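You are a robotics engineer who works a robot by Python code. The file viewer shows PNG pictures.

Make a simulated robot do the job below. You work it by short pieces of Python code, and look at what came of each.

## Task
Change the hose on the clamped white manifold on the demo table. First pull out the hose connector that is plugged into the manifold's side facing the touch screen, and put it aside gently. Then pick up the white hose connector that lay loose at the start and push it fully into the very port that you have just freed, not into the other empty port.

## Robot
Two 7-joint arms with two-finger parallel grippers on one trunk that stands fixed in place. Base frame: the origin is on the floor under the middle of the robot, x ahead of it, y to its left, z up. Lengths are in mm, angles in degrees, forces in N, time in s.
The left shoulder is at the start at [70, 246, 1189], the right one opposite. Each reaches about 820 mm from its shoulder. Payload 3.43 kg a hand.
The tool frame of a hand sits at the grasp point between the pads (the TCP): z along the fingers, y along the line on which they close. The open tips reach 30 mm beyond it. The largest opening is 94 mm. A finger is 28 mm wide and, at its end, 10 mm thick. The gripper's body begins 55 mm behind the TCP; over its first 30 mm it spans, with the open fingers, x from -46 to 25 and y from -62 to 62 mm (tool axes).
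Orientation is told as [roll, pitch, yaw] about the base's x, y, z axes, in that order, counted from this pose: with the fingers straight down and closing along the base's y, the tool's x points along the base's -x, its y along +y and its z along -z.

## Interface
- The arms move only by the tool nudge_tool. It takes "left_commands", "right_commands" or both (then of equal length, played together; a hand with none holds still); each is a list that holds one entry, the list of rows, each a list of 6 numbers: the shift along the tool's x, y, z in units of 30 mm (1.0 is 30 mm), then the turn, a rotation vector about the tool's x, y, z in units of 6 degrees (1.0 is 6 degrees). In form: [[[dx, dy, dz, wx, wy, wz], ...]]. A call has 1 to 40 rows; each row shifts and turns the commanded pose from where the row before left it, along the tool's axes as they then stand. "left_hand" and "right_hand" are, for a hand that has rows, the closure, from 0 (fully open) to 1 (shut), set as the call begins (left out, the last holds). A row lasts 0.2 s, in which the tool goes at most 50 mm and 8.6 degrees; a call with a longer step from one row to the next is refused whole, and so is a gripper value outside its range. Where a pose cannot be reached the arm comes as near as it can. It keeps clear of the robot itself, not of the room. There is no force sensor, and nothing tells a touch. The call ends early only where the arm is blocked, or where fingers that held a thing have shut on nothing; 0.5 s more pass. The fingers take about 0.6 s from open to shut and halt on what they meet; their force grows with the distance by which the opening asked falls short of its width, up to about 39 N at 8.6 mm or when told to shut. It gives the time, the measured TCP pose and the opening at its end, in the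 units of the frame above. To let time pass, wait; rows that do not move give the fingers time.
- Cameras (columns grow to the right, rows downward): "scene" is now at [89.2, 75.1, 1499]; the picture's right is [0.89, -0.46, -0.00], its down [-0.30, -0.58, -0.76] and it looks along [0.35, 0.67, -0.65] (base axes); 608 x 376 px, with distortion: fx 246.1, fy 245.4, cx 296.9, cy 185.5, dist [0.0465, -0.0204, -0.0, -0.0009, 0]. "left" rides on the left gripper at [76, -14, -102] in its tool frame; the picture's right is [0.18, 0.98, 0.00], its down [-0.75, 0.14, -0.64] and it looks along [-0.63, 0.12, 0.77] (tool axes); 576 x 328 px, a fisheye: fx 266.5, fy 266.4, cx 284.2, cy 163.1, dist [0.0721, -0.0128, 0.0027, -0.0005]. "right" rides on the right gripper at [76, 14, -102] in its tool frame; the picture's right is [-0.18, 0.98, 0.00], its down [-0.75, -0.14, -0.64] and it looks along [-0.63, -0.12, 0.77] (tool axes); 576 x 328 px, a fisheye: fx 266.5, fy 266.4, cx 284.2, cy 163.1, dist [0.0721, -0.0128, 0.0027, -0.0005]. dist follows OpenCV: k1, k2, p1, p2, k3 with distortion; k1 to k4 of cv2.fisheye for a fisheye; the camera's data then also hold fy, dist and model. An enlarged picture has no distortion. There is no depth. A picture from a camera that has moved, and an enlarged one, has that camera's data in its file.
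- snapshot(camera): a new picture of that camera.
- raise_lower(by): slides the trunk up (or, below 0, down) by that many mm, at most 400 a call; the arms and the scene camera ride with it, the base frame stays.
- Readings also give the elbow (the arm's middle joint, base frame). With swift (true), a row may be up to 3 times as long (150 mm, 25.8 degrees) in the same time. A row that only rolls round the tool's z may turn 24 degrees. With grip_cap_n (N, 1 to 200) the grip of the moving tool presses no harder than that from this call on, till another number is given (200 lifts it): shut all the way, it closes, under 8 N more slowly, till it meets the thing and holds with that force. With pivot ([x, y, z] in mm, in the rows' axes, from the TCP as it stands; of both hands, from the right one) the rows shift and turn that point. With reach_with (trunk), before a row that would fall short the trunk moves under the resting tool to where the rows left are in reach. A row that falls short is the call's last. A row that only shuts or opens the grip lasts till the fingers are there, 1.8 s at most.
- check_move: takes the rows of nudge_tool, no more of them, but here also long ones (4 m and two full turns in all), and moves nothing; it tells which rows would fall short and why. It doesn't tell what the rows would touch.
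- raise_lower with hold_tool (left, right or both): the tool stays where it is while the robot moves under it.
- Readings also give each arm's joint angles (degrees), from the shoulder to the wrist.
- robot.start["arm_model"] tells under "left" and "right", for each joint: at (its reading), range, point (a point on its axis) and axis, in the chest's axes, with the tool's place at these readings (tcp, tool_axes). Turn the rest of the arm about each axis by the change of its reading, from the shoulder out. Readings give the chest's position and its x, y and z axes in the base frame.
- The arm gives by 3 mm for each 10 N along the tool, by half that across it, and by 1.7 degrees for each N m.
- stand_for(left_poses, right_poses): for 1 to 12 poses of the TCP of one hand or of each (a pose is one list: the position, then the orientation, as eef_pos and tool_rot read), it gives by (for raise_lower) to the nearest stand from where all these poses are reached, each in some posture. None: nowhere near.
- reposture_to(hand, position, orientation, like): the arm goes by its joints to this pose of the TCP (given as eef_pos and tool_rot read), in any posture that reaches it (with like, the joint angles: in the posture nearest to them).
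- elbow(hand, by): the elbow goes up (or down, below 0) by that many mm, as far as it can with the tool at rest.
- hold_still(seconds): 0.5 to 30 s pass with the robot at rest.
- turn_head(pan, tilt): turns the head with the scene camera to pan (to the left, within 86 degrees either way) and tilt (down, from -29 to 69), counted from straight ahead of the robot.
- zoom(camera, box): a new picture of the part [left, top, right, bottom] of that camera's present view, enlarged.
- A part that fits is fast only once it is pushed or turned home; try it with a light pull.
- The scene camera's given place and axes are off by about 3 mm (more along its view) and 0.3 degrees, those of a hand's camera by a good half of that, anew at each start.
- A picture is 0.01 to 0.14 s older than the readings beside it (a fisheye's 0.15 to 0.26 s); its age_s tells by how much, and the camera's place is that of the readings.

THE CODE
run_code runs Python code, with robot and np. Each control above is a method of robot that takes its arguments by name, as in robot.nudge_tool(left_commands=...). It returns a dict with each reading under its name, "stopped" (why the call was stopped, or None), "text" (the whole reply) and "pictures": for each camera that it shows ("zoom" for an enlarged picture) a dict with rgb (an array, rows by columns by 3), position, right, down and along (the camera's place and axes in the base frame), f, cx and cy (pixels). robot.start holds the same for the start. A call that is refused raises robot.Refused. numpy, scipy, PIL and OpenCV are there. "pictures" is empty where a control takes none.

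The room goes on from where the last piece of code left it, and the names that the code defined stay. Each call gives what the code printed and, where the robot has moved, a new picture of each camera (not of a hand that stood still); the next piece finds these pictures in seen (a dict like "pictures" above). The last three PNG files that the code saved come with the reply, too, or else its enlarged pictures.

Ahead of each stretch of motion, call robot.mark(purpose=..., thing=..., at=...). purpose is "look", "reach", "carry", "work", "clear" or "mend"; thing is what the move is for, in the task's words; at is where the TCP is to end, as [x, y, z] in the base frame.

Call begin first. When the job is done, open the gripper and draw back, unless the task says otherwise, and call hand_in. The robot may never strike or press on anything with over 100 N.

Request:
begin()

```text
The code runs in /workdir/runs/start0.
time: 0.0
left_eef_pos: [392.5, 436.0, 1215.5]
left_tool_rot: [0.0, 0.0, 0.0]
left_opening: 94.1
left_joint angles: [167.7, -11.4, -41.9, 104.0, 43.5, -89.2, -18.8]
left_elbow: [152.2, 207.4, 1465.1]
right_eef_pos: [358.5, 6.4, 1277.5]
right_tool_rot: [0.1, 0.1, 0.0]
right_opening: 93.6
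right_joint angles: [125.9, 17.6, 98.9, 92.9, 77.0, 133.9, -146.2]
right_elbow: [299.4, -305.4, 1358.5]
trunk travel left (down, up): [-769.0, 71.0]
chest position: [-0.5, -0.6, 1188.8]
chest axes: [[1.0, 0.0004, -0.0001], [-0.0004, 1.0, -0.0001], [0.0001, 0.0001, 1.0]]
head pan, tilt: [62.5, 40.8]
at 0 s; pictures: scene, right, left
```

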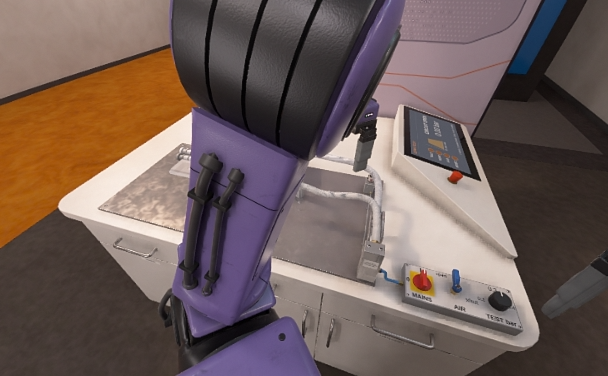

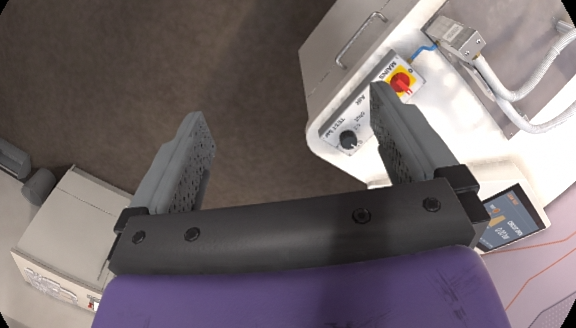

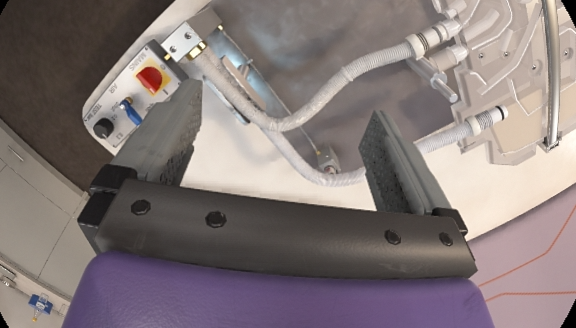

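```python
import json
from PIL import Image
for k,v in robot.start.items():
    if k not in('pictures',): print(k, v)
for k,p in robot.start['pictures'].items():
    print(k,{a:(b if a!='rgb' else b.shape) for a,b in p.items()})
z1=robot.zoom(camera='left',box=[376,0,576,180])
z2=robot.zoom(camera='scene',box=[130,110,430,300])
z3=robot.zoom(camera='left',box=[150,0,450,200])
for z in (z1,z2,z3):
    print(z['text']); print({a:(b if a!='rgb' else b.shape) for a,b in z['pictures']['zoom'].items()})
```

```text
stopped None
text time: 0.0
left_eef_pos: [392.5, 436.0, 1215.5]
left_tool_rot: [0.0, 0.0, 0.0]
left_opening: 94.1
left_joint angles: [167.7, -11.4, -41.9, 104.0, 43.5, -89.2, -18.8]
left_elbow: [152.2, 207.4, 1465.1]
right_eef_pos: [358.5, 6.4, 1277.5]
right_tool_rot: [0.1, 0.1, 0.0]
right_opening: 93.6
right_joint angles: [125.9, 17.6, 98.9, 92.9, 77.0, 133.9, -146.2]
right_elbow: [299.4, -305.4, 1358.5]
trunk travel left (down, up): [-769.0, 71.0]
chest position: [-0.5, -0.6, 1188.8]
chest axes: [[1.0, 0.0004, -0.0001], [-0.0004, 1.0, -0.0001], [0.0001, 0.0001, 1.0]]
head pan, tilt: [62.5, 40.8]
time 0.0
left_eef_pos [392.5, 436.0, 1215.5]
left_tool_rot [0.0, 0.0, 0.0]
left_opening 94.1
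left_joint angles [167.7, -11.4, -41.9, 104.0, 43.5, -89.2, -18.8]
left_elbow [152.2, 207.4, 1465.1]
right_eef_pos [358.5, 6.4, 1277.5]
right_tool_rot [0.1, 0.1, 0.0]
right_opening 93.6
right_joint angles [125.9, 17.6, 98.9, 92.9, 77.0, 133.9, -146.2]
right_elbow [299.4, -305.4, 1358.5]
trunk travel left (down, up) [-769.0, 71.0]
chest position [-0.5, -0.6, 1188.8]
chest axes [[1.0, 0.0004, -0.0001], [-0.0004, 1.0, -0.0001], [0.0001, 0.0001, 1.0]]
head pan, tilt [62.5, 40.8]
arm_model {'left': {'at': [167.65, -11.4, -41.91, 104.0, 43.5, -89.16, -18.8], 'range': [[-66.0, 170.0], [-23.0, 147.0], [-147.0, 147.0], [2.0, 144.0], [-164.0, 164.0], [-164.0, 164.0], [-172.0, 172.0]], 'point': [[69.9, 177.0, 0.1], [69.9, 246.2, 0.1], [88.1, 229.0, 83.3], [152.9, 208.3, 276.5], [237.4, 280.5, 275.9], [392.5, 435.9, 216.6], [392.5, 435.9, 161.6]], 'axis': [[0.0, -1.0, -0.0001], [-0.9769, 0.0, 0.2137], [-0.2095, 0.1978, -0.9576], [-0.6212, 0.7294, 0.2865], [-0.6821, -0.6832, 0.2608], [0.2791, -0.8198, 0.5], [-0.0003, -0.0003, 1.0]], 'slides': [False, False, False, False, False, False, False], 'tcp': [392.5, 435.9, 26.6], 'tool_axes': [[-1.0, -0.0003, -0.0003], [-0.0003, 1.0, 0.0003], [0.0003, 0.0003, -1.0]]}, 'right': {'at': [125.89, 17.61, 98.89, 92.92, 77.05, 133.87, -146.22], 'range': [[-66.0, 170.0], [-23.0, 147.0], [-147.0, 147.0], [2.0, 144.0], [-164.0, 164.0], [-164.0, 164.0], [-172.0, 172.0]], 'point': [[69.9, -177.2, 0.1], [69.9, -246.4, 0.1], [136.9, -272.7, 48.6], [297.9, -306.0, 170.8], [333.0, -211.3, 216.9], [358.4, 6.1, 278.7], [358.4, 6.3, 223.7]], 'axis': [[0.0, -1.0, -0.0001], [0.5864, 0.0001, -0.81], [0.7721, -0.3025, 0.5589], [-0.6172, -0.1474, 0.7729], [0.1119, 0.9559, 0.2717], [-0.4815, 0.7212, -0.4981], [-0.0008, 0.0024, -1.0]], 'slides': [False, False, False,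 False, False, False, False], 'tcp': [358.3, 6.6, 88.7], 'tool_axes': [[-1.0, 0.0005, 0.0008], [0.0004, 1.0, 0.0024], [-0.0008, 0.0024, -1.0]]}}
scene {'position': array([  89.2,   75.1, 1499. ]), 'right': array([ 8.872e-01, -4.615e-01, -1.000e-04]), 'down': array([-0.3016, -0.5797, -0.757 ]), 'along': array([ 0.3493,  0.6716, -0.6535]), 'f': 246.1, 'cx': 296.9, 'cy': 185.5, 'fy': 245.4, 'dist': array([ 0.0465, -0.0204, -0.    , -0.0009,  0.    ]), 'model': 'radial', 'age_s': 0.032, 'rgb': (376, 608, 3)}
right {'position': array([ 281.4,   20.3, 1380.3]), 'right': array([0.1834, 0.9831, 0.0012]), 'down': array([ 0.7548, -0.1415,  0.6405]), 'along': array([ 0.6298, -0.1165, -0.7679]), 'f': 266.5, 'cx': 284.2, 'cy': 163.1, 'fy': 266.4, 'dist': array([ 0.0721, -0.0128,  0.0027, -0.0005]), 'model': 'fisheye', 'age_s': 0.226, 'rgb': (328, 576, 3)}
left {'position': array([ 315.1,  421.6, 1316.6]), 'right': array([-0.1844,  0.9829, -0.0012]), 'down': array([0.7534, 0.1422, 0.6421]), 'along': array([ 0.6313,  0.1174, -0.7666]), 'f': 266.5, 'cx': 284.2, 'cy': 163.1, 'fy': 266.4, 'dist': array([ 0.0721, -0.0128,  0.0027, -0.0005]), 'model': 'fisheye', 'age_s': 0.152, 'rgb': (328, 576, 3)}
0.96 times; it has an f, cx and cy of its own
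{'position': array([ 315.1,  421.6, 1316.6]), 'right': array([-0.1844,  0.9829, -0.0012]), 'down': array([0.7534, 0.1422, 0.6421]), 'along': array([ 0.6313,  0.1174, -0.7666]), 'f': 257.0, 'cx': 24.5, 'cy': 551.1, 'age_s': 0.152, 'rgb': (576, 576, 3)}
2.00 times; it has an f, cx and cy of its own
{'position': array([  89.2,   75.1, 1499. ]), 'right': array([ 8.872e-01, -4.615e-01, -1.000e-04]), 'down': array([-0.3016, -0.5797, -0.757 ]), 'along': array([ 0.3493,  0.6716, -0.6535]), 'f': 491.4, 'cx': 336.0, 'cy': 150.4, 'age_s': 0.032, 'rgb': (378, 608, 3)}
1.55 times; it has an f, cx and cy of its own
{'position': array([ 315.1,  421.6, 1316.6]), 'right': array([-0.1844,  0.9829, -0.0012]), 'down': array([0.7534, 0.1422, 0.6421]), 'along': array([ 0.6313,  0.1174, -0.7666]), 'f': 412.7, 'cx': 250.8, 'cy': 415.7, 'age_s': 0.152, 'rgb': (576, 576, 3)}
at 0 s; pictures: 002_zoom.png, 003_zoom.png, 004_zoom.png
```

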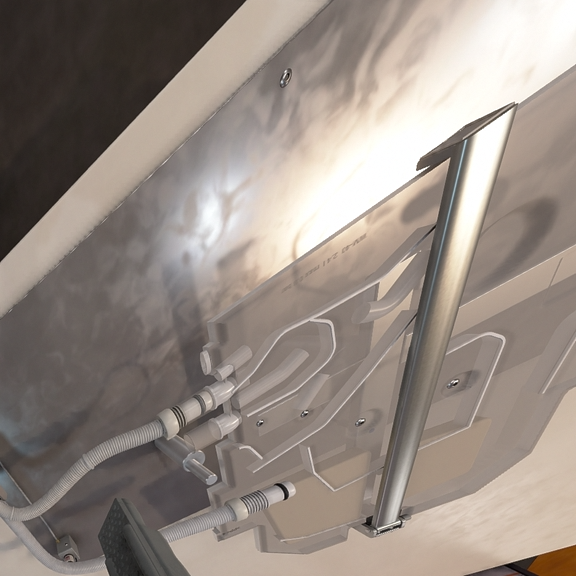

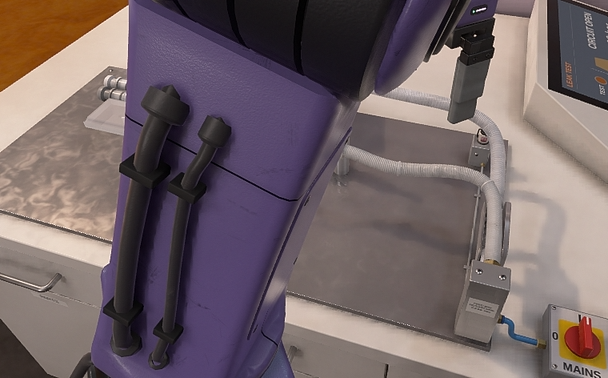

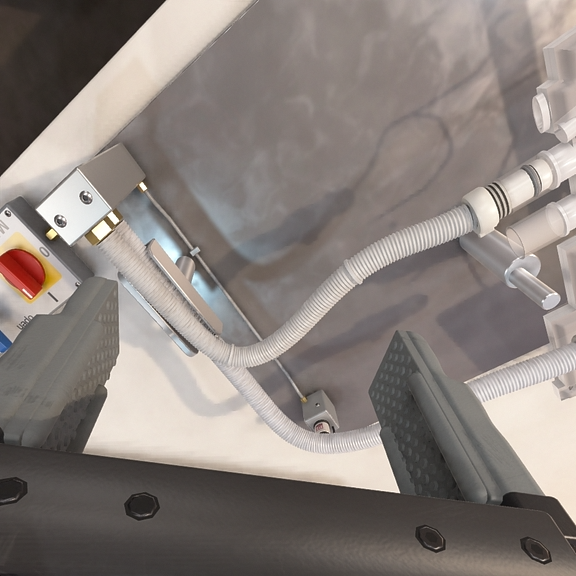

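```python
Z={}
def zoom(name,cam,box):
    z=robot.zoom(camera=cam,box=box); p=z['pictures']['zoom']; Z[name]=p
    print(name,z['text'],p['f'],p['cx'],p['cy'],p['rgb'].shape)
    return p
zoom('L0a','left',[395,10,475,90])
zoom('L0b','left',[440,90,520,160])
zoom('R0a','right',[500,0,576,100])
```

```text
L0a 4.42 times; it has an f, cx and cy of its own 1177.0 -523.9 902.1 (576, 576, 3)
L0b 4.17 times; it has an f, cx and cy of its own 1111.4 -715.2 495.1 (576, 576, 3)
R0a 1.17 times; it has an f, cx and cy of its own 311.4 -91.9 667.6 (576, 576, 3)
at 0 s; pictures: 005_zoom.png, 006_zoom.png, 007_zoom.png
```

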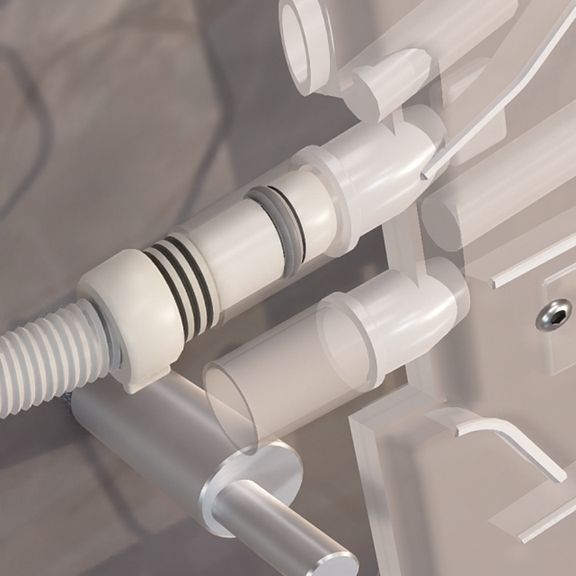

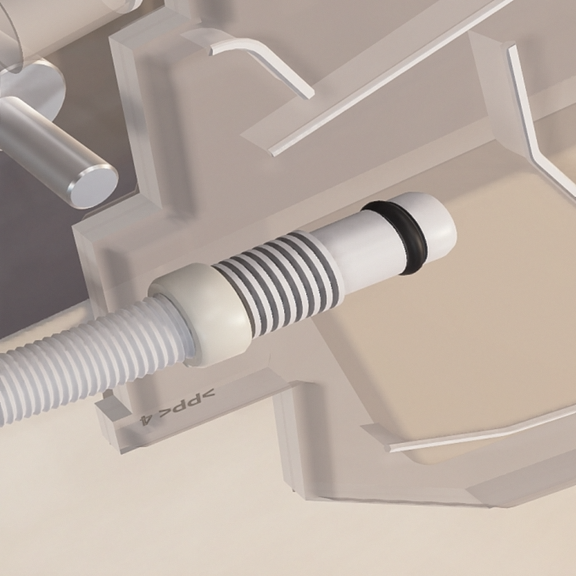

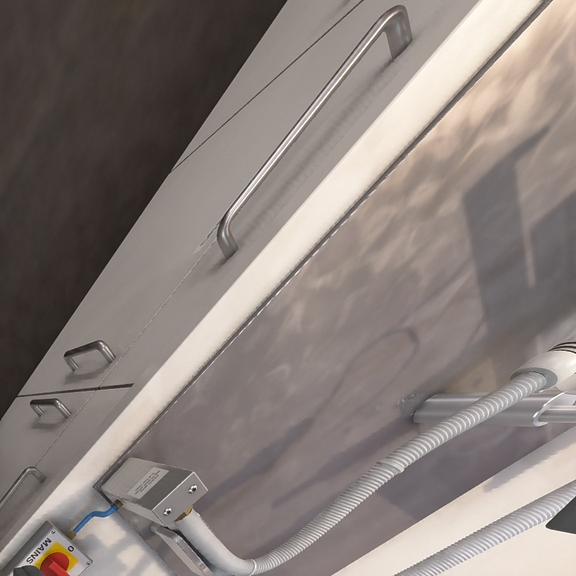

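```python
Z['L0']=z1['pictures']['zoom'];Z['S0']=z2['pictures']['zoom'];Z['L0c']=z3['pictures']['zoom']
import cv2
def ray(p,u,v):
    if 'dist' in p:
        K=np.array([[p['f'],0,p['cx']],[0,p.get('fy',p['f']),p['cy']],[0,0,1]])
        pts=np.array([[[u,v]]],float)
        if p['model']=='fisheye': x,y=cv2.fisheye.undistortPoints(pts,K,np.array(p['dist']))[0,0]
        else: x,y=cv2.undistortPoints(pts,K,np.array(p['dist']))[0,0]
    else:
        x=(u-p['cx'])/p['f'];y=(v-p['cy'])/p['f']
    d=x*p['right']+y*p['down']+p['along']
    return np.array(p['position']),d/np.linalg.norm(d)
def tri(*obs):
    A=np.zeros((3,3));b=np.zeros(3);rs=[]
    for p,u,v in obs:
        if isinstance(p,str):p=Z[p]
        o,d=ray(p,u,v);M=np.eye(3)-np.outer(d,d);A+=M;b+=M@o;rs.append((o,M))
    X=np.linalg.solve(A,b)
    return X,[round(float(np.linalg.norm(M@(X-o))),2) for o,M in rs]
def onz(p,u,v,z):
    if isinstance(p,str):p=Z[p]
    o,d=ray(p,u,v);return o+d*(z-o[2])/d[2]
def proj(p,X):
    if isinstance(p,str):p=Z[p]
    X=np.atleast_2d(X)-p['position'];c=np.stack([X@p['right'],X@p['down'],X@p['along']],1)
    if 'dist' in p:
        K=np.array([[p['f'],0,p['cx']],[0,p.get('fy',p['f']),p['cy']],[0,0,1]])
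        if p['model']=='fisheye': return cv2.fisheye.projectPoints(c[None],np.zeros(3),np.zeros(3),K,np.array(p['dist']))[0][0]
        return cv2.projectPoints(c,np.zeros(3),np.zeros(3),K,np.array(p['dist']))[0][:,0]
    return c[:,:2]/c[:,2:]*p['f']+[p['cx'],p['cy']]
np.set_printoptions(precision=2,suppress=True)
print(tri(('S0',479,271),('L0c',86,198),('R0a',192,489)))
print(tri(('S0',502,277),('L0c',60,220),('R0a',168,511)))
print('collar back',tri(('L0a',98,335),('R0a',535,380)))
print('hose ring',tri(('L0c',354,270),('R0a',398,466),('S0',399,168)))
zoom('R0b','right',[545,5,576,50])
zoom('S0b','scene',[280,140,400,220])
zoom('S0c','scene',[150,120,230,200])
```

```text
(array([408.25, 316.13, 990.17]), [4.33, 2.83, 1.63])
(array([426.89, 296.42, 991.06]), [4.48, 2.99, 1.64])
collar back (array([367.67, 594.22, 989.53]), [0.65, 0.65])
hose ring (array([423.59, 521.51, 990.19]), [4.64, 1.09, 5.47])
R0b 1.42 times; it has an f, cx and cy of its own 379.3 -237.6 813.2 (576, 576, 3)
S0b 4.71 times; it has an f, cx and cy of its own 1159.4 102.5 214.5 (378, 608, 3)
S0c 4.74 times; it has an f, cx and cy of its own 1166.6 804.4 309.0 (378, 608, 3)
at 0 s; pictures: 008_zoom.png, 009_zoom.png, 010_zoom.png
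```

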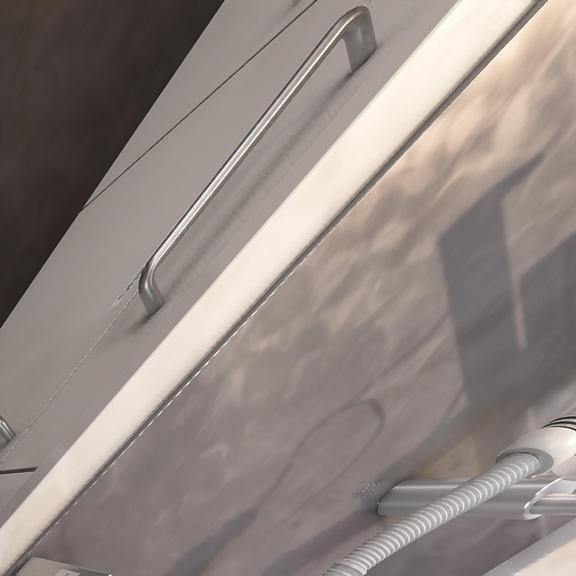

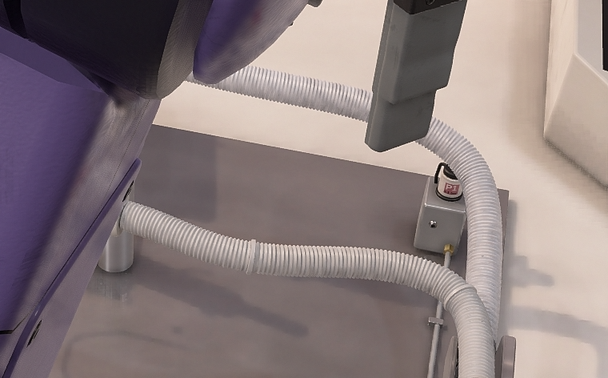

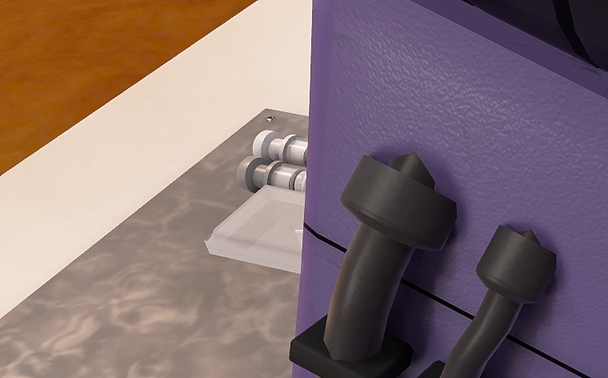

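```python
print('fitting',tri(('S0b',449,249),('L0c',303,400)))
print('clip',tri(('S0b',436,320),('L0c',196,251)))
for z in (880,900):
    a=onz('L0',2,330,z);b=onz('L0',330,2,z);print(a,b,np.degrees(np.arctan2(*(b-a)[[1,0]])))
    a=onz('S0',0,213,z);b=onz('S0',490,351,z);print(a,b,np.degrees(np.arctan2(*(a-b)[[1,0]])))
for nm,(u,v) in dict(collarback=(98,335),collarfront=(160,305),oring=(275,232),flange=(325,200),port2=(232,408),p2fl=(352,342),post=(333,570)).items():
    print(nm,onz('L0a',u,v,990))
for nm,(u,v) in dict(collarback=(172,325),collarfront=(232,306),oring=(395,238),tip=(450,218)).items():
    print(nm,onz('L0b',u,v,990))
def ortho(p,z,x0,x1,y0,y1,s):
    if isinstance(p,str):p=Z[p]
    xs=np.arange(x0,x1,1/s);ys=np.arange(y1,y0,-1/s)
    XX,YY=np.meshgrid(xs,ys);P=np.stack([XX.ravel(),YY.ravel(),np.full(XX.size,z)],1)
    uv=proj(p,P).reshape(*XX.shape,2).astype(np.float32)
    im=cv2.remap(np.ascontiguousarray(p['rgb']),uv[...,0],uv[...,1],cv2.INTER_LINEAR)
    for x in range(int(np.ceil(x0/50)*50),x1,50):
        cv2.line(im,(int((x-x0)*s),0),(int((x-x0)*s),8),(255,0,0));cv2.putText(im,str(x),(int((x-x0)*s),20),0,0.35,(255,0,0))
    for y in range(int(np.ceil(y0/50)*50),y1,50):
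        cv2.line(im,(0,int((y1-y)*s)),(8,int((y1-y)*s)),(255,0,0));cv2.putText(im,str(y),(10,int((y1-y)*s)),0,0.35,(255,0,0))
    return im
Image.fromarray(ortho('L0',990,100,600,450,950,1.8)).save('o1.png')
Image.fromarray(ortho(robot.start['pictures']['left'],990,100,800,200,900,1.3)).save('o2.png')
Image.fromarray(ortho(robot.start['pictures']['scene'],990,-200,1100,0,1300,0.7)).save('o3.png')
```

```text
fitting (array([645.91, 553.98, 871.52]), [4.15, 4.15])
clip (array([ 432.36,  390.93, 1039.16]), [22.74, 22.74])
[314.86 391.48 880.  ] [ 70.76 621.95 880.  ] 136.64598236499847
[-154.94  829.02  880.  ] [413.45 261.8  880.  ] 135.0594375419271
[314.87 392.86 900.  ] [ 81.95 612.77 900.  ] 136.64598236499847
[-147.05  804.66  900.  ] [402.98 255.77 900.  ] 135.0594375419271
collarback [366.93 593.98 990.  ]
collarfront [357.51 605.77 990.  ]
oring [337.36 624.42 990.  ]
flange [328.98 632.09 990.  ]
port2 [377.02 638.6  990.  ]
p2fl [356.36 659.37 990.  ]
post [413.04 694.57 990.  ]
collarback [454.21 753.64 990.  ]
collarfront [443.95 768.32 990.  ]
oring [412.34 801.67 990.  ]
tip [403.14 813.13 990.  ]
at 0 s; pictures: o1.png, o2.png, o3.png
```

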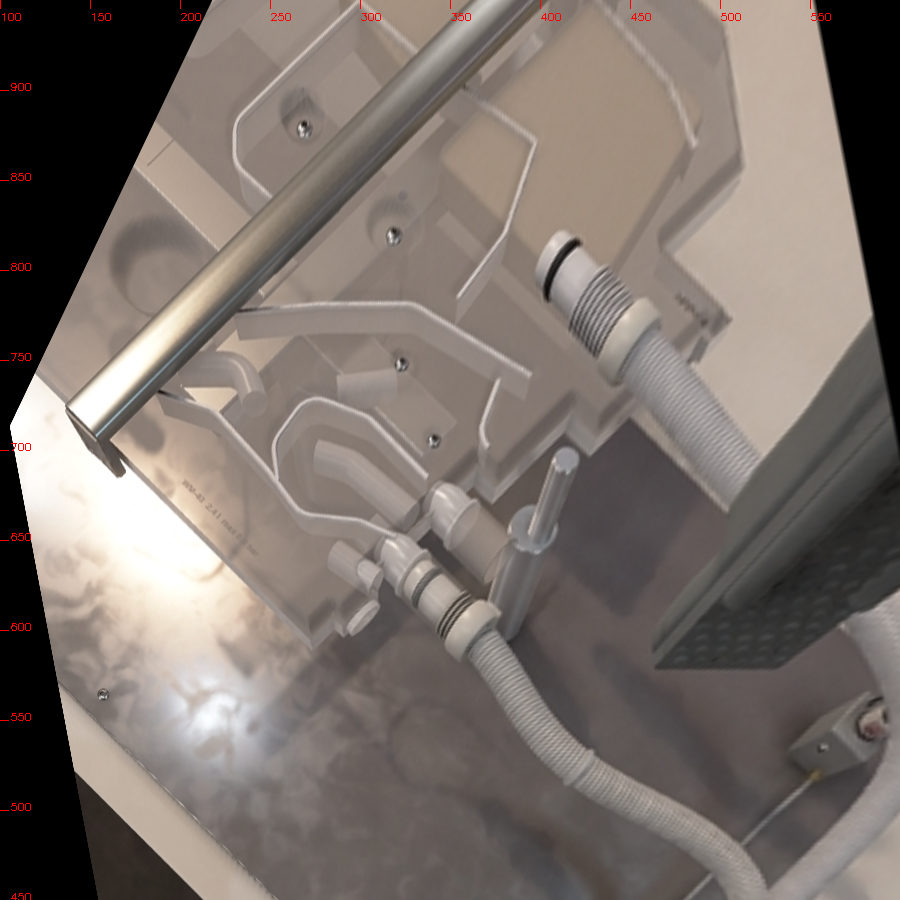

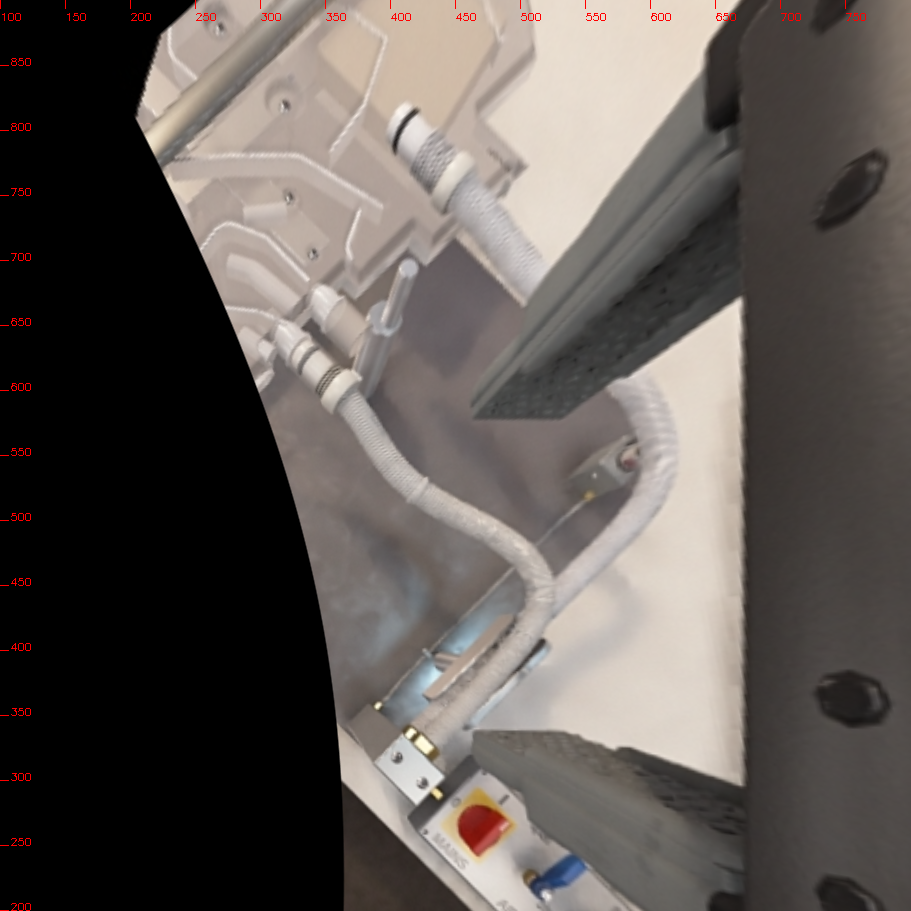

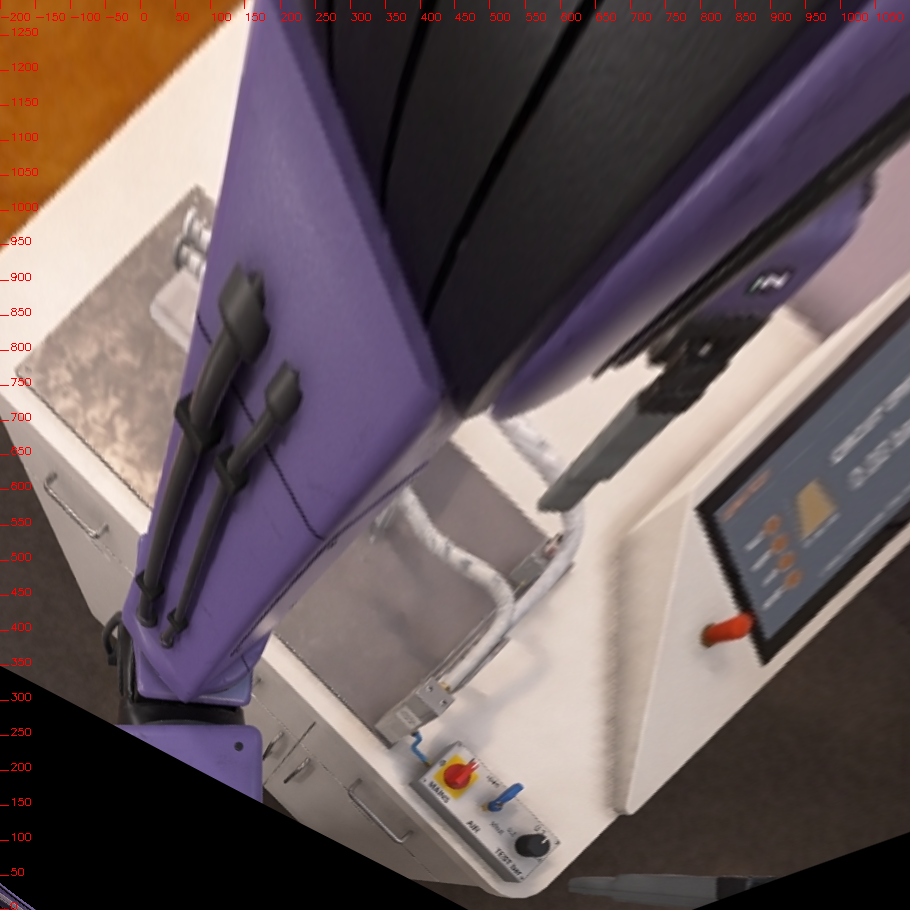

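```python
from scipy.spatial.transform import Rotation as Rot
from scipy.optimize import least_squares
R0=np.diag([-1.,1,-1])
def Rof(rpy): return Rot.from_euler('xyz',rpy,degrees=True).as_matrix()@R0
def rpyof(R): return Rot.from_matrix(R@R0).as_euler('xyz',degrees=True)
AM=robot.start['arm_model']['left'];chest=np.array(robot.start['chest position'])
def fk(q,chest=chest):
    R=np.eye(3);t=np.zeros(3);pts=[]
    for i in range(7):
        p=np.array(AM['point'][i]);ax=np.array(AM['axis'][i]);ax=ax/np.linalg.norm(ax)
        pts.append(R@p+t+chest)
        Ri=Rot.from_rotvec(ax*np.radians(q[i]-AM['at'][i])).as_matrix()
        t=t+R@(p-Ri@p);R=R@Ri
    return R@np.array(AM['tcp'])+t+chest,R@np.array(AM['tool_axes']).T,pts
lo,hi=np.array(AM['range']).T
def ik(P,rpy,q0,ez):
    Rt=Rof(rpy)
    def f(q):
        p,R,pts=fk(q)
        return np.r_[p-P,300*Rot.from_matrix(R@Rt.T).as_rotvec(),0.05*(pts[3][2]-ez)]
    r=least_squares(f,np.clip(q0,lo+1,hi-1),bounds=(lo,hi))
    return r.x,np.linalg.norm(r.fun[:6]),fk(r.x)[2][3]
rng=np.random.default_rng(0)
for ez in (1350,1280,1200):
    seenq=[]
    for k in range(15):
        q,e,el=ik(np.array([365,597,1090]),[0,0,-44.5],rng.uniform(lo,hi) if k else np.array(AM['at']),ez)
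        if e<1 and not any(np.abs(q-s).max()<3 for s in seenq):
            seenq.append(q);print(ez,q,el)
for z in (850,860,870):
    print('post base',onz('S0b',116,262,z),onz('R0b',388,498,z),onz('L0a',115,398,z))
print(tri(('S0b',116,262),('R0b',388,498),('L0a',115,398)))
print('post step',tri(('R0b',541,497),('L0a',250,492)))
for z in (1020,1030,1040,1050):print(onz('L0b',94,186,z))
```

```text
1350 [170.    28.83 -41.05  94.48   2.78 -69.85 -63.76] [ 133.75  402.22 1425.65]
1350 [170.    28.82 -41.06  94.48 144.29  69.84  77.74] [ 133.75  402.19 1425.67]
1350 [ 23.67 118.6  147.    94.71  85.47  98.6   94.4 ] [  42.12  507.55 1312.86]
1350 [ 23.7  118.58 147.    94.71 -34.19 -98.63 -25.23] [  42.12  507.61 1312.73]
1350 [  9.58 130.82 147.    94.58 -24.5  -84.84 -38.04] [  64.34  475.27 1367.66]
1350 [ 125.31   -0.2   -74.66   94.53 -151.71   89.34   24.58] [ 310.25  273.11 1350.  ]
1350 [ -66.     80.04  -95.83   94.48  -39.98 -138.43    2.59] [  51.35  535.89 1177.6 ]
1350 [ 125.31   -0.19  -74.65   94.52   80.91  -89.34 -102.81] [ 310.25  273.15 1350.  ]
1350 [  9.61 130.8  147.    94.58 106.33  84.86  92.84] [  64.26  475.33 1367.57]
1280 [170.    28.89 -41.02  94.44   2.73 -69.89 -63.71] [ 133.74  402.45 1425.5 ]
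1280 [ 33.42 112.17 144.35  94.54  74.11 107.25  92.92] [  38.07  520.27 1280.  ]
1280 [ 108.36   -2.65  -88.93   94.52  105.89 -107.25 -101.77] [ 345.37  261.75 1280.  ]
1280 [  33.41  112.17  144.36   94.54  -37.53 -107.25  -18.72] [  38.1   520.28 1280.  ]
1280 [ -66.     80.02  -95.83   94.51  -39.99 -138.41    2.58] [  51.26  535.88 1177.56]
1280 [170.    28.88 -41.03  94.44 144.21  69.88  77.76] [ 133.74  402.41 1425.53]
1280 [ 108.36   -2.65  -88.94   94.53 -142.47  107.25    9.87] [ 345.37  261.71 1280.  ]
1280 [-66.    80.02 -95.82  94.51  34.42 138.42  77.  ] [  51.24  535.88 1177.56]
1200 [170.    28.95 -40.98  94.39   2.68 -69.94 -63.65] [ 133.72  402.71 1425.34]
1200 [  85.62  100.57  108.08   94.54  -40.77 -130.45   -2.87] [  44.75  535.42 1200.  ]
1200 [  90.79   -0.68 -103.76   94.53 -139.23  130.44   -5.97] [ 359.15  270.86 1200.  ]
1200 [170.    28.94 -40.99  94.39 144.13  69.93  77.79] [ 133.72  402.67 1425.36]
1200 [ 85.62 100.57 108.08  94.54  44.63 130.45  82.53] [  44.73  535.41 1200.  ]
1200 [ -66.     80.    -95.83   94.53  -40.01 -138.4     2.58] [  51.17  535.88 1177.52]
1200 [  90.79   -0.68 -103.76   94.52  135.36 -130.44  -91.38] [ 359.15  270.89 1200.  ]
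post base [418.46 684.24 850.  ] [406.01 683.11 850.  ] [408.45 685.75 850.  ]
post base [413.38 674.86 860.  ] [403.66 670.61 860.  ] [406.45 680.09 860.  ]
post base [408.31 665.47 870.  ] [401.31 658.11 870.  ] [404.45 674.43 870.  ]
(array([408.32, 677.3 , 858.17]), [5.81, 4.6, 3.79])
post step (array([405.35, 682.75, 954.11]), [0.28, 0.28])
[ 405.24  670.37 1020.  ]
[ 402.2   661.98 1030.  ]
[ 399.16  653.6  1040.  ]
[ 396.12  645.21 1050.  ]
at 0 s; pictures: none, as the robot has not moved
```

```python
S=robot.start['pictures']['scene']
def drawarm(q,im):
    p,R,pts=fk(q);ov=im.copy()
    segs=[(pts[1],pts[3],55),(pts[3],pts[5],55),(pts[5],p-R[:,2]*85,50),(p-R[:,2]*60,p+R[:,2]*20,15),(p+R@[76,-14,-102],p+R@[40,-14,-120],20)]
    for A,B,r in segs:
        for t in np.linspace(0,1,20):
            X=A+(B-A)*t;u=proj(S,X)[0];d=(X-S['position'])@S['along']
            cv2.circle(ov,(int(u[0]),int(u[1])),int(S['f']*r/d),(0,255,0),-1)
    im=cv2.addWeighted(ov,.4,im,.6,0)
    for X in ([350,612,990],[440,730,1020],[330,490,875]):
        u=proj(S,X)[0];cv2.circle(im,(int(u[0]),int(u[1])),3,(255,0,0),-1)
    return im
ims=[drawarm(AM['at'],np.ascontiguousarray(S['rgb']))]
for q0,ez in (([170,28,-41,94,2,-70,-63],1400),([108,-2,-89,94,105,-107,-101],1230),([85,100,108,94,-40,-130,-3],1200)):
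    q,e,el=ik(np.array([365,597,1000]),[0,0,-44.5],np.array(q0,float),ez);print(q,e,el)
    ims.append(drawarm(q,np.ascontiguousarray(S['rgb'])))
Image.fromarray(np.vstack([np.hstack(ims[:2]),np.hstack(ims[2:])])).save('o1.png')
def rows_between(P0,Ra,P1,Rb,step=25,ang=6,n=None):
    P0=np.array(P0,float);P1=np.array(P1,float)
    rv=Rot.from_matrix(Ra.T@Rb).as_rotvec()
    if n is None:n=max(1,int(np.ceil(np.linalg.norm(P1-P0)/step)),int(np.ceil(np.degrees(np.linalg.norm(rv))/ang)))
    rows=[];R=Ra.copy()
    for i in range(n):
        rows.append([float(x) for x in np.r_[R.T@(P1-P0)/n/30,np.degrees(rv)/n/6]]);R=R@Rot.from_rotvec(rv/n).as_matrix()
    return rows
rows=rows_between([392.5,436,1215.5],Rof([0,0,0]),[365,597,1090],Rof([0,0,-44.5]))
print(robot.check_move(left_commands=[rows])['text'])
```

```text
[158.48  31.86 -41.22  96.97   4.13 -54.01 -73.04] 4.718206994123955e-13 [ 176.49  414.98 1400.  ]
[  98.83   -2.23  -83.01   96.96  112.35  -99.08 -107.78] 1.2820519233795244e-12 [ 356.98  263.66 1230.  ]
[  79.27  102.8    98.84   96.98  -53.88 -106.82  -16.21] 4.4800222920992586e-13 [  35.25  534.45 1200.  ]
every row is in reach
at 0 s; pictures: scene, o1.png
```

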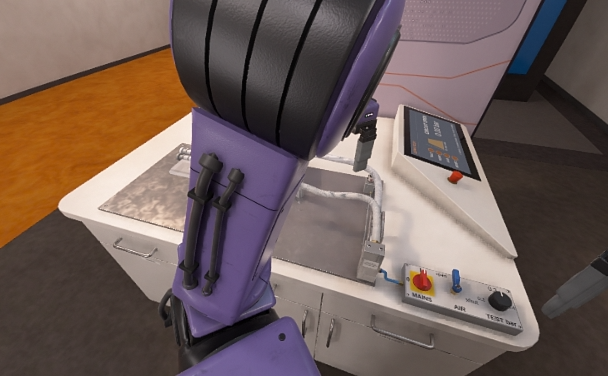

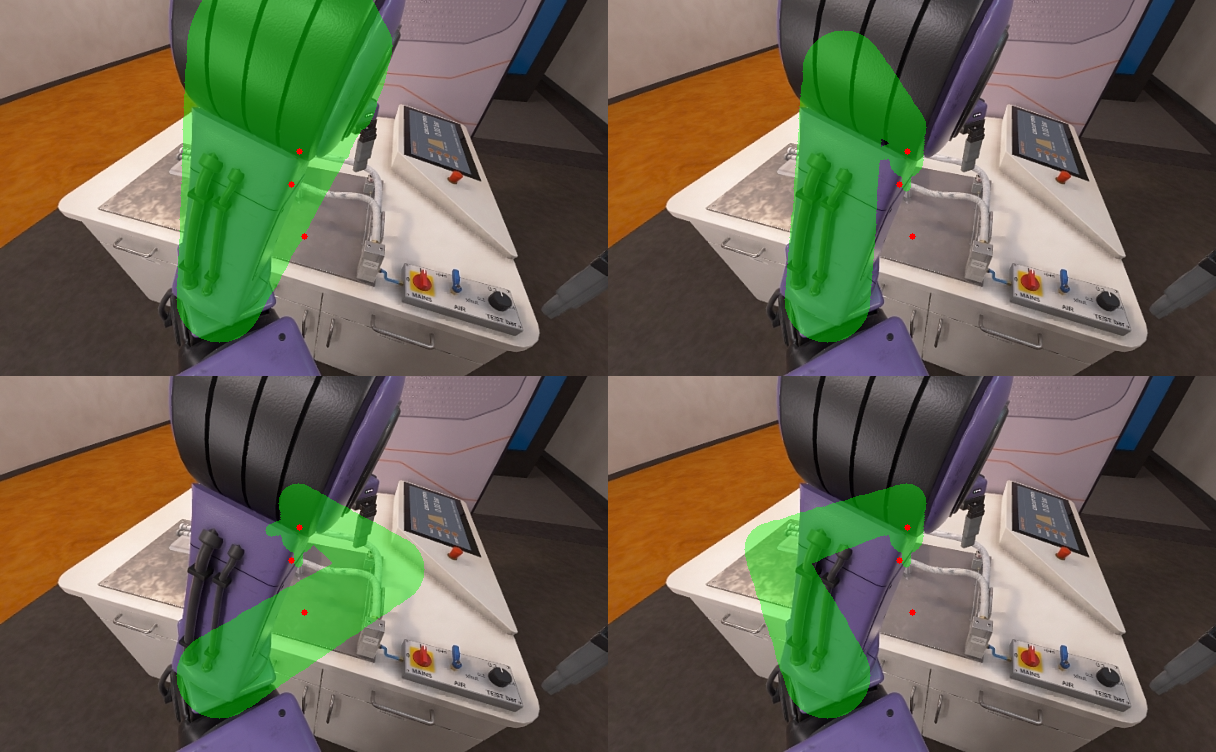

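```python
for q0,ez in (([85,100,108,94,-40,-130,-3],1200),([85,100,108,94,-40,-130,-3],1240),([170,28,-41,94,2,-70,-63],1435)):
    q,e,el=ik(np.array([369,592,1085]),[0,0,-44.5],np.array(q0,float),ez);print(q,e,el)
    for t in np.linspace(0,1,7):
        p,R,pts=fk(np.array(AM['at'])*(1-t)+q*t);print('   ',p,rpyof(R),pts[3])
```

```text
[  84.99  100.23  107.83   95.13  -41.6  -128.94   -2.91] 9.396392053240246e-13 [  46.6   535.57 1200.  ]
    [ 392.   435.3 1215.4] [ 0.02 -0.02  0.02] [ 152.4  207.7 1465.3]
    [ 392.9   354.09 1078.08] [-21.17  21.   -30.26] [ 220.8   290.44 1433.42]
    [ 378.43  283.   1013.42] [-41.06  16.56 -59.61] [ 260.23  367.93 1371.49]
    [388.12 253.2  997.99] [-43.33   1.47 -72.85] [ 259.83  436.73 1298.12]
    [ 420.05  293.48 1005.72] [-33.15  -8.98 -72.98] [ 217.41  492.26 1233.35]
    [ 431.97  417.84 1026.69] [-18.01  -9.23 -62.93] [ 140.38  527.79 1196.15]
    [ 369.  592. 1085.] [  0.    0.  -44.5] [  46.6   535.57 1200.  ]
[  50.18  105.01  134.91   95.13  -40.74 -116.91  -10.89] 1.0580694817068863e-12 [  40.72  530.72 1240.  ]
    [ 392.   435.3 1215.4] [ 0.02 -0.02  0.02] [ 152.4  207.7 1465.3]
    [ 392.04  325.9  1041.33] [-26.22  22.09 -35.39] [ 245.06  292.19 1416.27]
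    [359.59 226.44 968.31] [-50.03  11.07 -64.38] [ 291.32  371.15 1329.3 ]
    [366.12 189.39 959.74] [-52.98  -9.52 -71.02] [ 278.31  441.99 1239.  ]
    [405.33 252.78 965.08] [-42.79 -20.74 -65.31] [ 212.41  498.96 1180.11]
    [416.13 412.67 985.7 ] [-24.44 -16.78 -55.46] [ 119.63  532.13 1178.79]
    [ 369.  592. 1085.] [ -0.   -0.  -44.5] [  40.72  530.72 1240.  ]
[161.02  20.6  -45.65  95.12  18.34 -67.08 -75.3 ] 0.005606498013629732 [ 174.64  367.26 1431.48]
    [ 392.   435.3 1215.4] [ 0.02 -0.02  0.02] [ 152.4  207.7 1465.3]
    [ 392.83  462.64 1199.91] [-0.17 -0.25 -7.34] [ 158.04  234.85 1465.94]
    [ 392.01  489.93 1181.8 ] [ -0.22  -0.44 -14.7 ] [ 163.09  262.1  1463.99]
    [ 389.36  516.85 1161.14] [ -0.17  -0.52 -22.09] [ 167.4   289.2  1459.49]
    [ 384.73  543.05 1138.03] [ -0.08  -0.47 -29.51] [ 170.85  315.91 1452.5 ]
    [ 377.97  568.21 1112.59] [ -0.    -0.29 -36.97] [ 173.3   342.01 1443.13]
    [ 369.  592. 1085.] [  0.    0.  -44.5] [ 174.64  367.26 1431.48]
at 0 s; pictures: none, as the robot has not moved
```

```python
cmdP=np.array([392.5,436,1215.5]);cmdR=Rof([0,0,0]);last=robot.start
def show(r):
    print({k:r[k] for k in ('stopped','time','left_eef_pos','left_tool_rot','left_opening','left_joint angles','left_elbow','chest position') if k in r})
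def path_rows(poses,P=None,R=None):
    P=cmdP.copy() if P is None else P;R=cmdR.copy() if R is None else R;rows=[]
    for P1,R1 in poses:
        rows.append([float(x) for x in np.r_[R.T@(P1-P)/30,np.degrees(Rot.from_matrix(R.T@R1).as_rotvec())/6]]);P=P1;R=R1
    return rows
def plan(pts,rpy=None,step=25,ang=6,rad=25,n=None):
    pts=[cmdP]+[np.array(p,float) for p in pts];R1=cmdR if rpy is None else (Rof(rpy) if np.ndim(rpy)==1 else rpy)
    c=[pts[0]]
    for i in range(1,len(pts)-1):
        A,B,C=pts[i-1:i+2];la=np.linalg.norm(A-B);lc=np.linalg.norm(C-B);r=min(rad,la/2,lc/2)
        A=B+(A-B)*r/la;C=B+(C-B)*r/lc
        c+=[(1-t)**2*A+2*t*(1-t)*B+t*t*C for t in np.linspace(0,1,12)]
    c=np.array(c+[pts[-1]]);s=np.r_[0,np.cumsum(np.linalg.norm(np.diff(c,axis=0),axis=1)+1e-9)]
    rv=Rot.from_matrix(cmdR.T@R1).as_rotvec()
    if n is None:n=max(1,int(np.ceil(s[-1]/step)),int(np.ceil(np.degrees(np.linalg.norm(rv))/ang)))
    w=np.ones(n+1);w[0]=w[-1]=.5;f=np.cumsum(w)/w.sum()
    return [(np.array([np.interp(t*s[-1],s,c[:,k]) for k in range(3)]),cmdR@Rot.from_rotvec(rv*t).as_matrix()) for t in f]
def play(poses,opening=None,**kw):
    global cmdP,cmdR,last
    if opening is not None: kw['left_hand']=float(np.clip(1-opening/94,0,1))
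    r=robot.nudge_tool(left_commands=[path_rows(poses)],**kw);last=r
    cmdP,cmdR=poses[-1]
    if r['stopped']:
        print(r['text']);cmdP=np.array(r['left_eef_pos']);cmdR=Rof(r['left_tool_rot'])
    show(r);print('cmd',cmdP,rpyof(cmdR));return r
robot.mark(purpose='reach',thing='plugged hose connector',at=[369,592,1075])
r=play(plan([[369,592,1075]],[0,0,-44.5],step=28),opening=56)
```

```text
{'stopped': None, 'time': 2.5, 'left_eef_pos': [368.3, 592.3, 1074.4], 'left_tool_rot': [0.4, -0.2, -44.3], 'left_opening': 55.9, 'left_joint angles': [152.9, 14.6, -51.0, 96.3, 33.0, -65.9, -86.2], 'left_elbow': [209.5, 343.3, 1424.5], 'chest position': [-0.6, -0.8, 1189.1]}
cmd [ 369.  592. 1075.] [  0.    0.  -44.5]
at 2 s; pictures: scene, left
```

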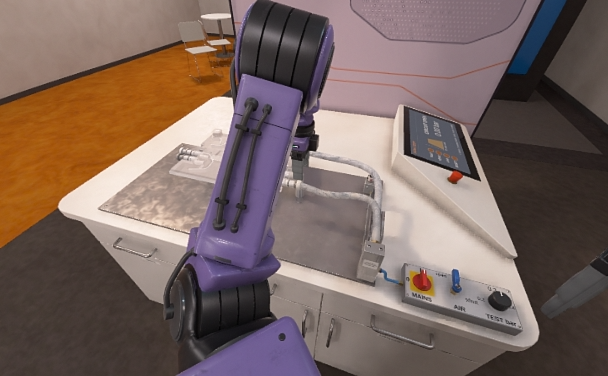

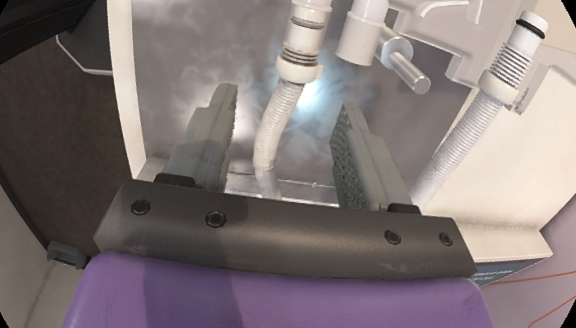

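```python
Z['L1']=seen['left'];Z['S1']=seen['scene']
zoom('L1a','left',[270,0,390,110])
zoom('L1b','left',[470,5,560,115])
zoom('S1a','scene',[260,160,330,204])
```

```text
L1a 4.13 times; it has an f, cx and cy of its own 1100.7 64.9 792.7 (576, 576, 3)
L1b 2.30 times; it has an f, cx and cy of its own 611.7 -496.6 659.6 (576, 576, 3)
S1a 8.55 times; it has an f, cx and cy of its own 2104.2 319.8 218.7 (378, 608, 3)
at 2 s; pictures: 015_zoom.png, 016_zoom.png, 017_zoom.png
```

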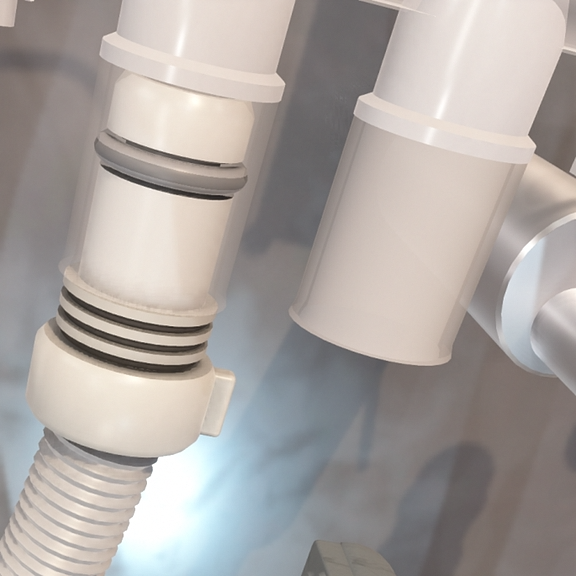

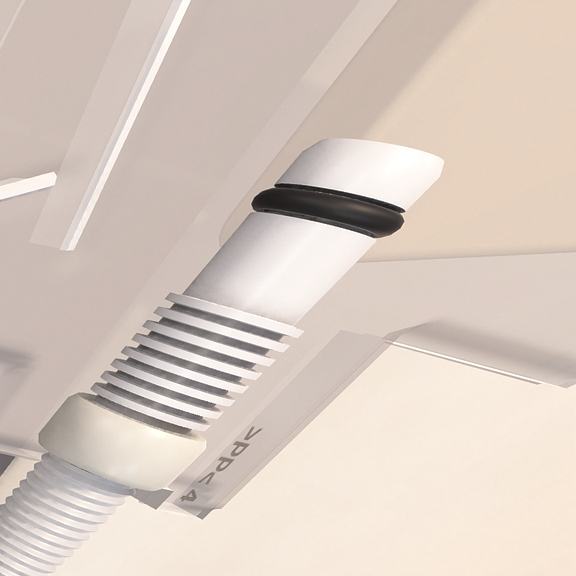

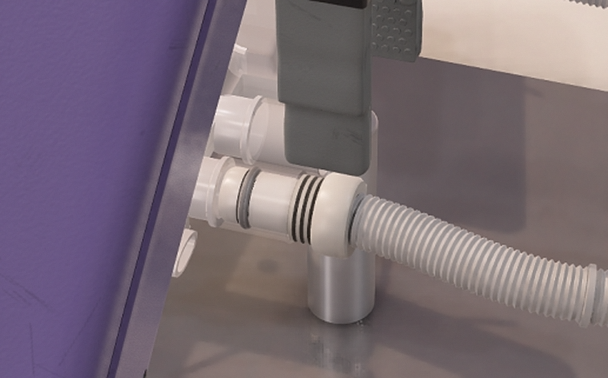

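```python
o_r,_=t=tri(('L0a',277,232),('L1a',171,163),('S1a',249,197));print('oring',t, tri(('L0a',277,232),('L1a',171,163)))
m_r,_=t=tri(('L0a',192,276),('L1a',141,287),('S1a',299,207));print('mouth',t,tri(('L0a',192,276),('L1a',141,287)))
print('collar mid',tri(('L0a',130,320),('L1a',120,385),('S1a',339,215)),tri(('L0a',130,320),('L1a',120,385)))
print('port2 mouth',tri(('L0a',231,408),('L1a',370,335)))
print('port2 flange',tri(('L0a',352,341),('L1a',444,128)))
print('port1 flange',tri(('L0a',325,201),('L1a',192,66)))
print('loose oring',tri(('L0b',394,238),('L1b',328,212)))
print('loose rib front',tri(('L0b',317,269),('L1b',237,312)))
print('loose collar mid',tri(('L0b',202,315),('L1b',122,442)))
print('post top',tri(('L0b',94,186),('L1',423,85.5)))
def circ(C,ax,r,n=60):
    ax=ax/np.linalg.norm(ax);e1=np.cross(ax,[0,0,1.]);e1/=np.linalg.norm(e1);e2=np.cross(e1,ax)
    t=np.linspace(0,2*np.pi,n)[:,None];return C+r*(np.cos(t)*e1+np.sin(t)*e2)
def overlay(p,items,s=2):
    if isinstance(p,str):p=Z[p]
    im=cv2.resize(np.ascontiguousarray(p['rgb']),None,fx=s,fy=s,interpolation=cv2.INTER_CUBIC)
    for C,ax,prof,col in items:
        for d,r in prof:
            uv=(proj(p,circ(C+ax*d,ax,r))+.5)*s-.5
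            cv2.polylines(im,[np.round(uv*16).astype(np.int32)],False,col,1,cv2.LINE_AA,4)
    return im
def width(p,a,b,X):
    if isinstance(p,str):p=Z[p]
    o,d1=ray(p,*a);o,d2=ray(p,*b);return 2*np.sin(np.arccos(d1@d2)/2)*np.linalg.norm(X-o)
print('oring d',width('L1a',(95,145),(248,181),o_r),'mouth d',width('L1a',(61,270),(221,305),m_r),'collar d',width('L1a',(29,365),(210,405),m_r+[11,-11,0]),'nose',width('L1a',(87,225),(222,255),(m_r+o_r)/2))
```

```text
oring (array([341.4 , 628.44, 984.7 ]), [3.77, 2.1, 5.15]) (array([339.2 , 629.89, 982.73]), [1.48, 1.48])
mouth (array([354.98, 614.86, 983.34]), [4.34, 2.62, 6.01]) (array([352.64, 616.37, 979.95]), [1.66, 1.66])
collar mid (array([366.84, 604.06, 983.29]), [3.69, 2.22, 5.49]) (array([364.48, 605.19, 981.67]), [1.18, 1.18])
port2 mouth (array([380.28, 644.74, 981.87]), [1.77, 1.77])
port2 flange (array([358.78, 666.86, 980.56]), [1.53, 1.53])
port1 flange (array([330.74, 638.93, 980.09]), [1.17, 1.17])
loose oring (array([ 405.08,  770.86, 1018.38]), [1.8, 1.8])
loose rib front (array([ 418.56,  757.77, 1017.17]), [1.79, 1.79])
loose collar mid (array([ 439.27,  735.33, 1017.14]), [2.05, 2.05])
post top (array([ 409.  ,  677.94, 1013.14]), [1.95, 1.95])
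oring d 23.99917572408053 mouth d 26.949503933152613 collar d 32.192720137163576 nose 22.049300180497
at 2 s; pictures: none, as the robot has not moved
```

```python
for nm,A,B in (('p1',(141,287),(192,66)),('p2',(370,335),(444,128)),('c',(120,385),(171,163))):
    a_=onz('L1a',*A,981);b_=onz('L1a',*B,981);print(nm,a_,b_,np.degrees(np.arctan2(*(b_-a_)[[1,0]])))
zoom('L1f','left',[170,65,410,215])
def fingers(p,r,s=2):
    if isinstance(p,str):p=Z[p]
    im=cv2.resize(np.ascontiguousarray(p['rgb']),None,fx=s,fy=s,interpolation=cv2.INTER_CUBIC)
    P=np.array(r['left_eef_pos']);R=Rof(r['left_tool_rot']);h=r['left_opening']/2
    for sg in(-1,1):
        for y in (h,h+10):
            X=np.array([[-14,sg*y,-30],[-14,sg*y,30],[14,sg*y,30],[14,sg*y,-30]])@R.T+P
            uv=(proj(p,X)+.5)*s-.5
            cv2.polylines(im,[np.round(uv*16).astype(np.int32)],False,(255,0,0) if y==h else (0,255,0),1,cv2.LINE_AA,4)
    return im
r1=last
Image.fromarray(fingers('L1f',last)).save('o1.png');Image.fromarray(fingers('S1a',last)).save('o2.png')
```

```text
p1 [354.03 616.81 981.  ] [331.76 639.12 981.  ] 134.95784111947856
p2 [382.46 645.39 981.  ] [360.18 667.3  981.  ] 135.47816103586345
c [365.9  605.32 981.  ] [341.03 630.13 981.  ] 135.06743409707593
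L1f 2.18 times; it has an f, cx and cy of its own 581.4 272.1 345.3 (576, 576, 3)
at 2 s; pictures: o1.png, o2.png
```

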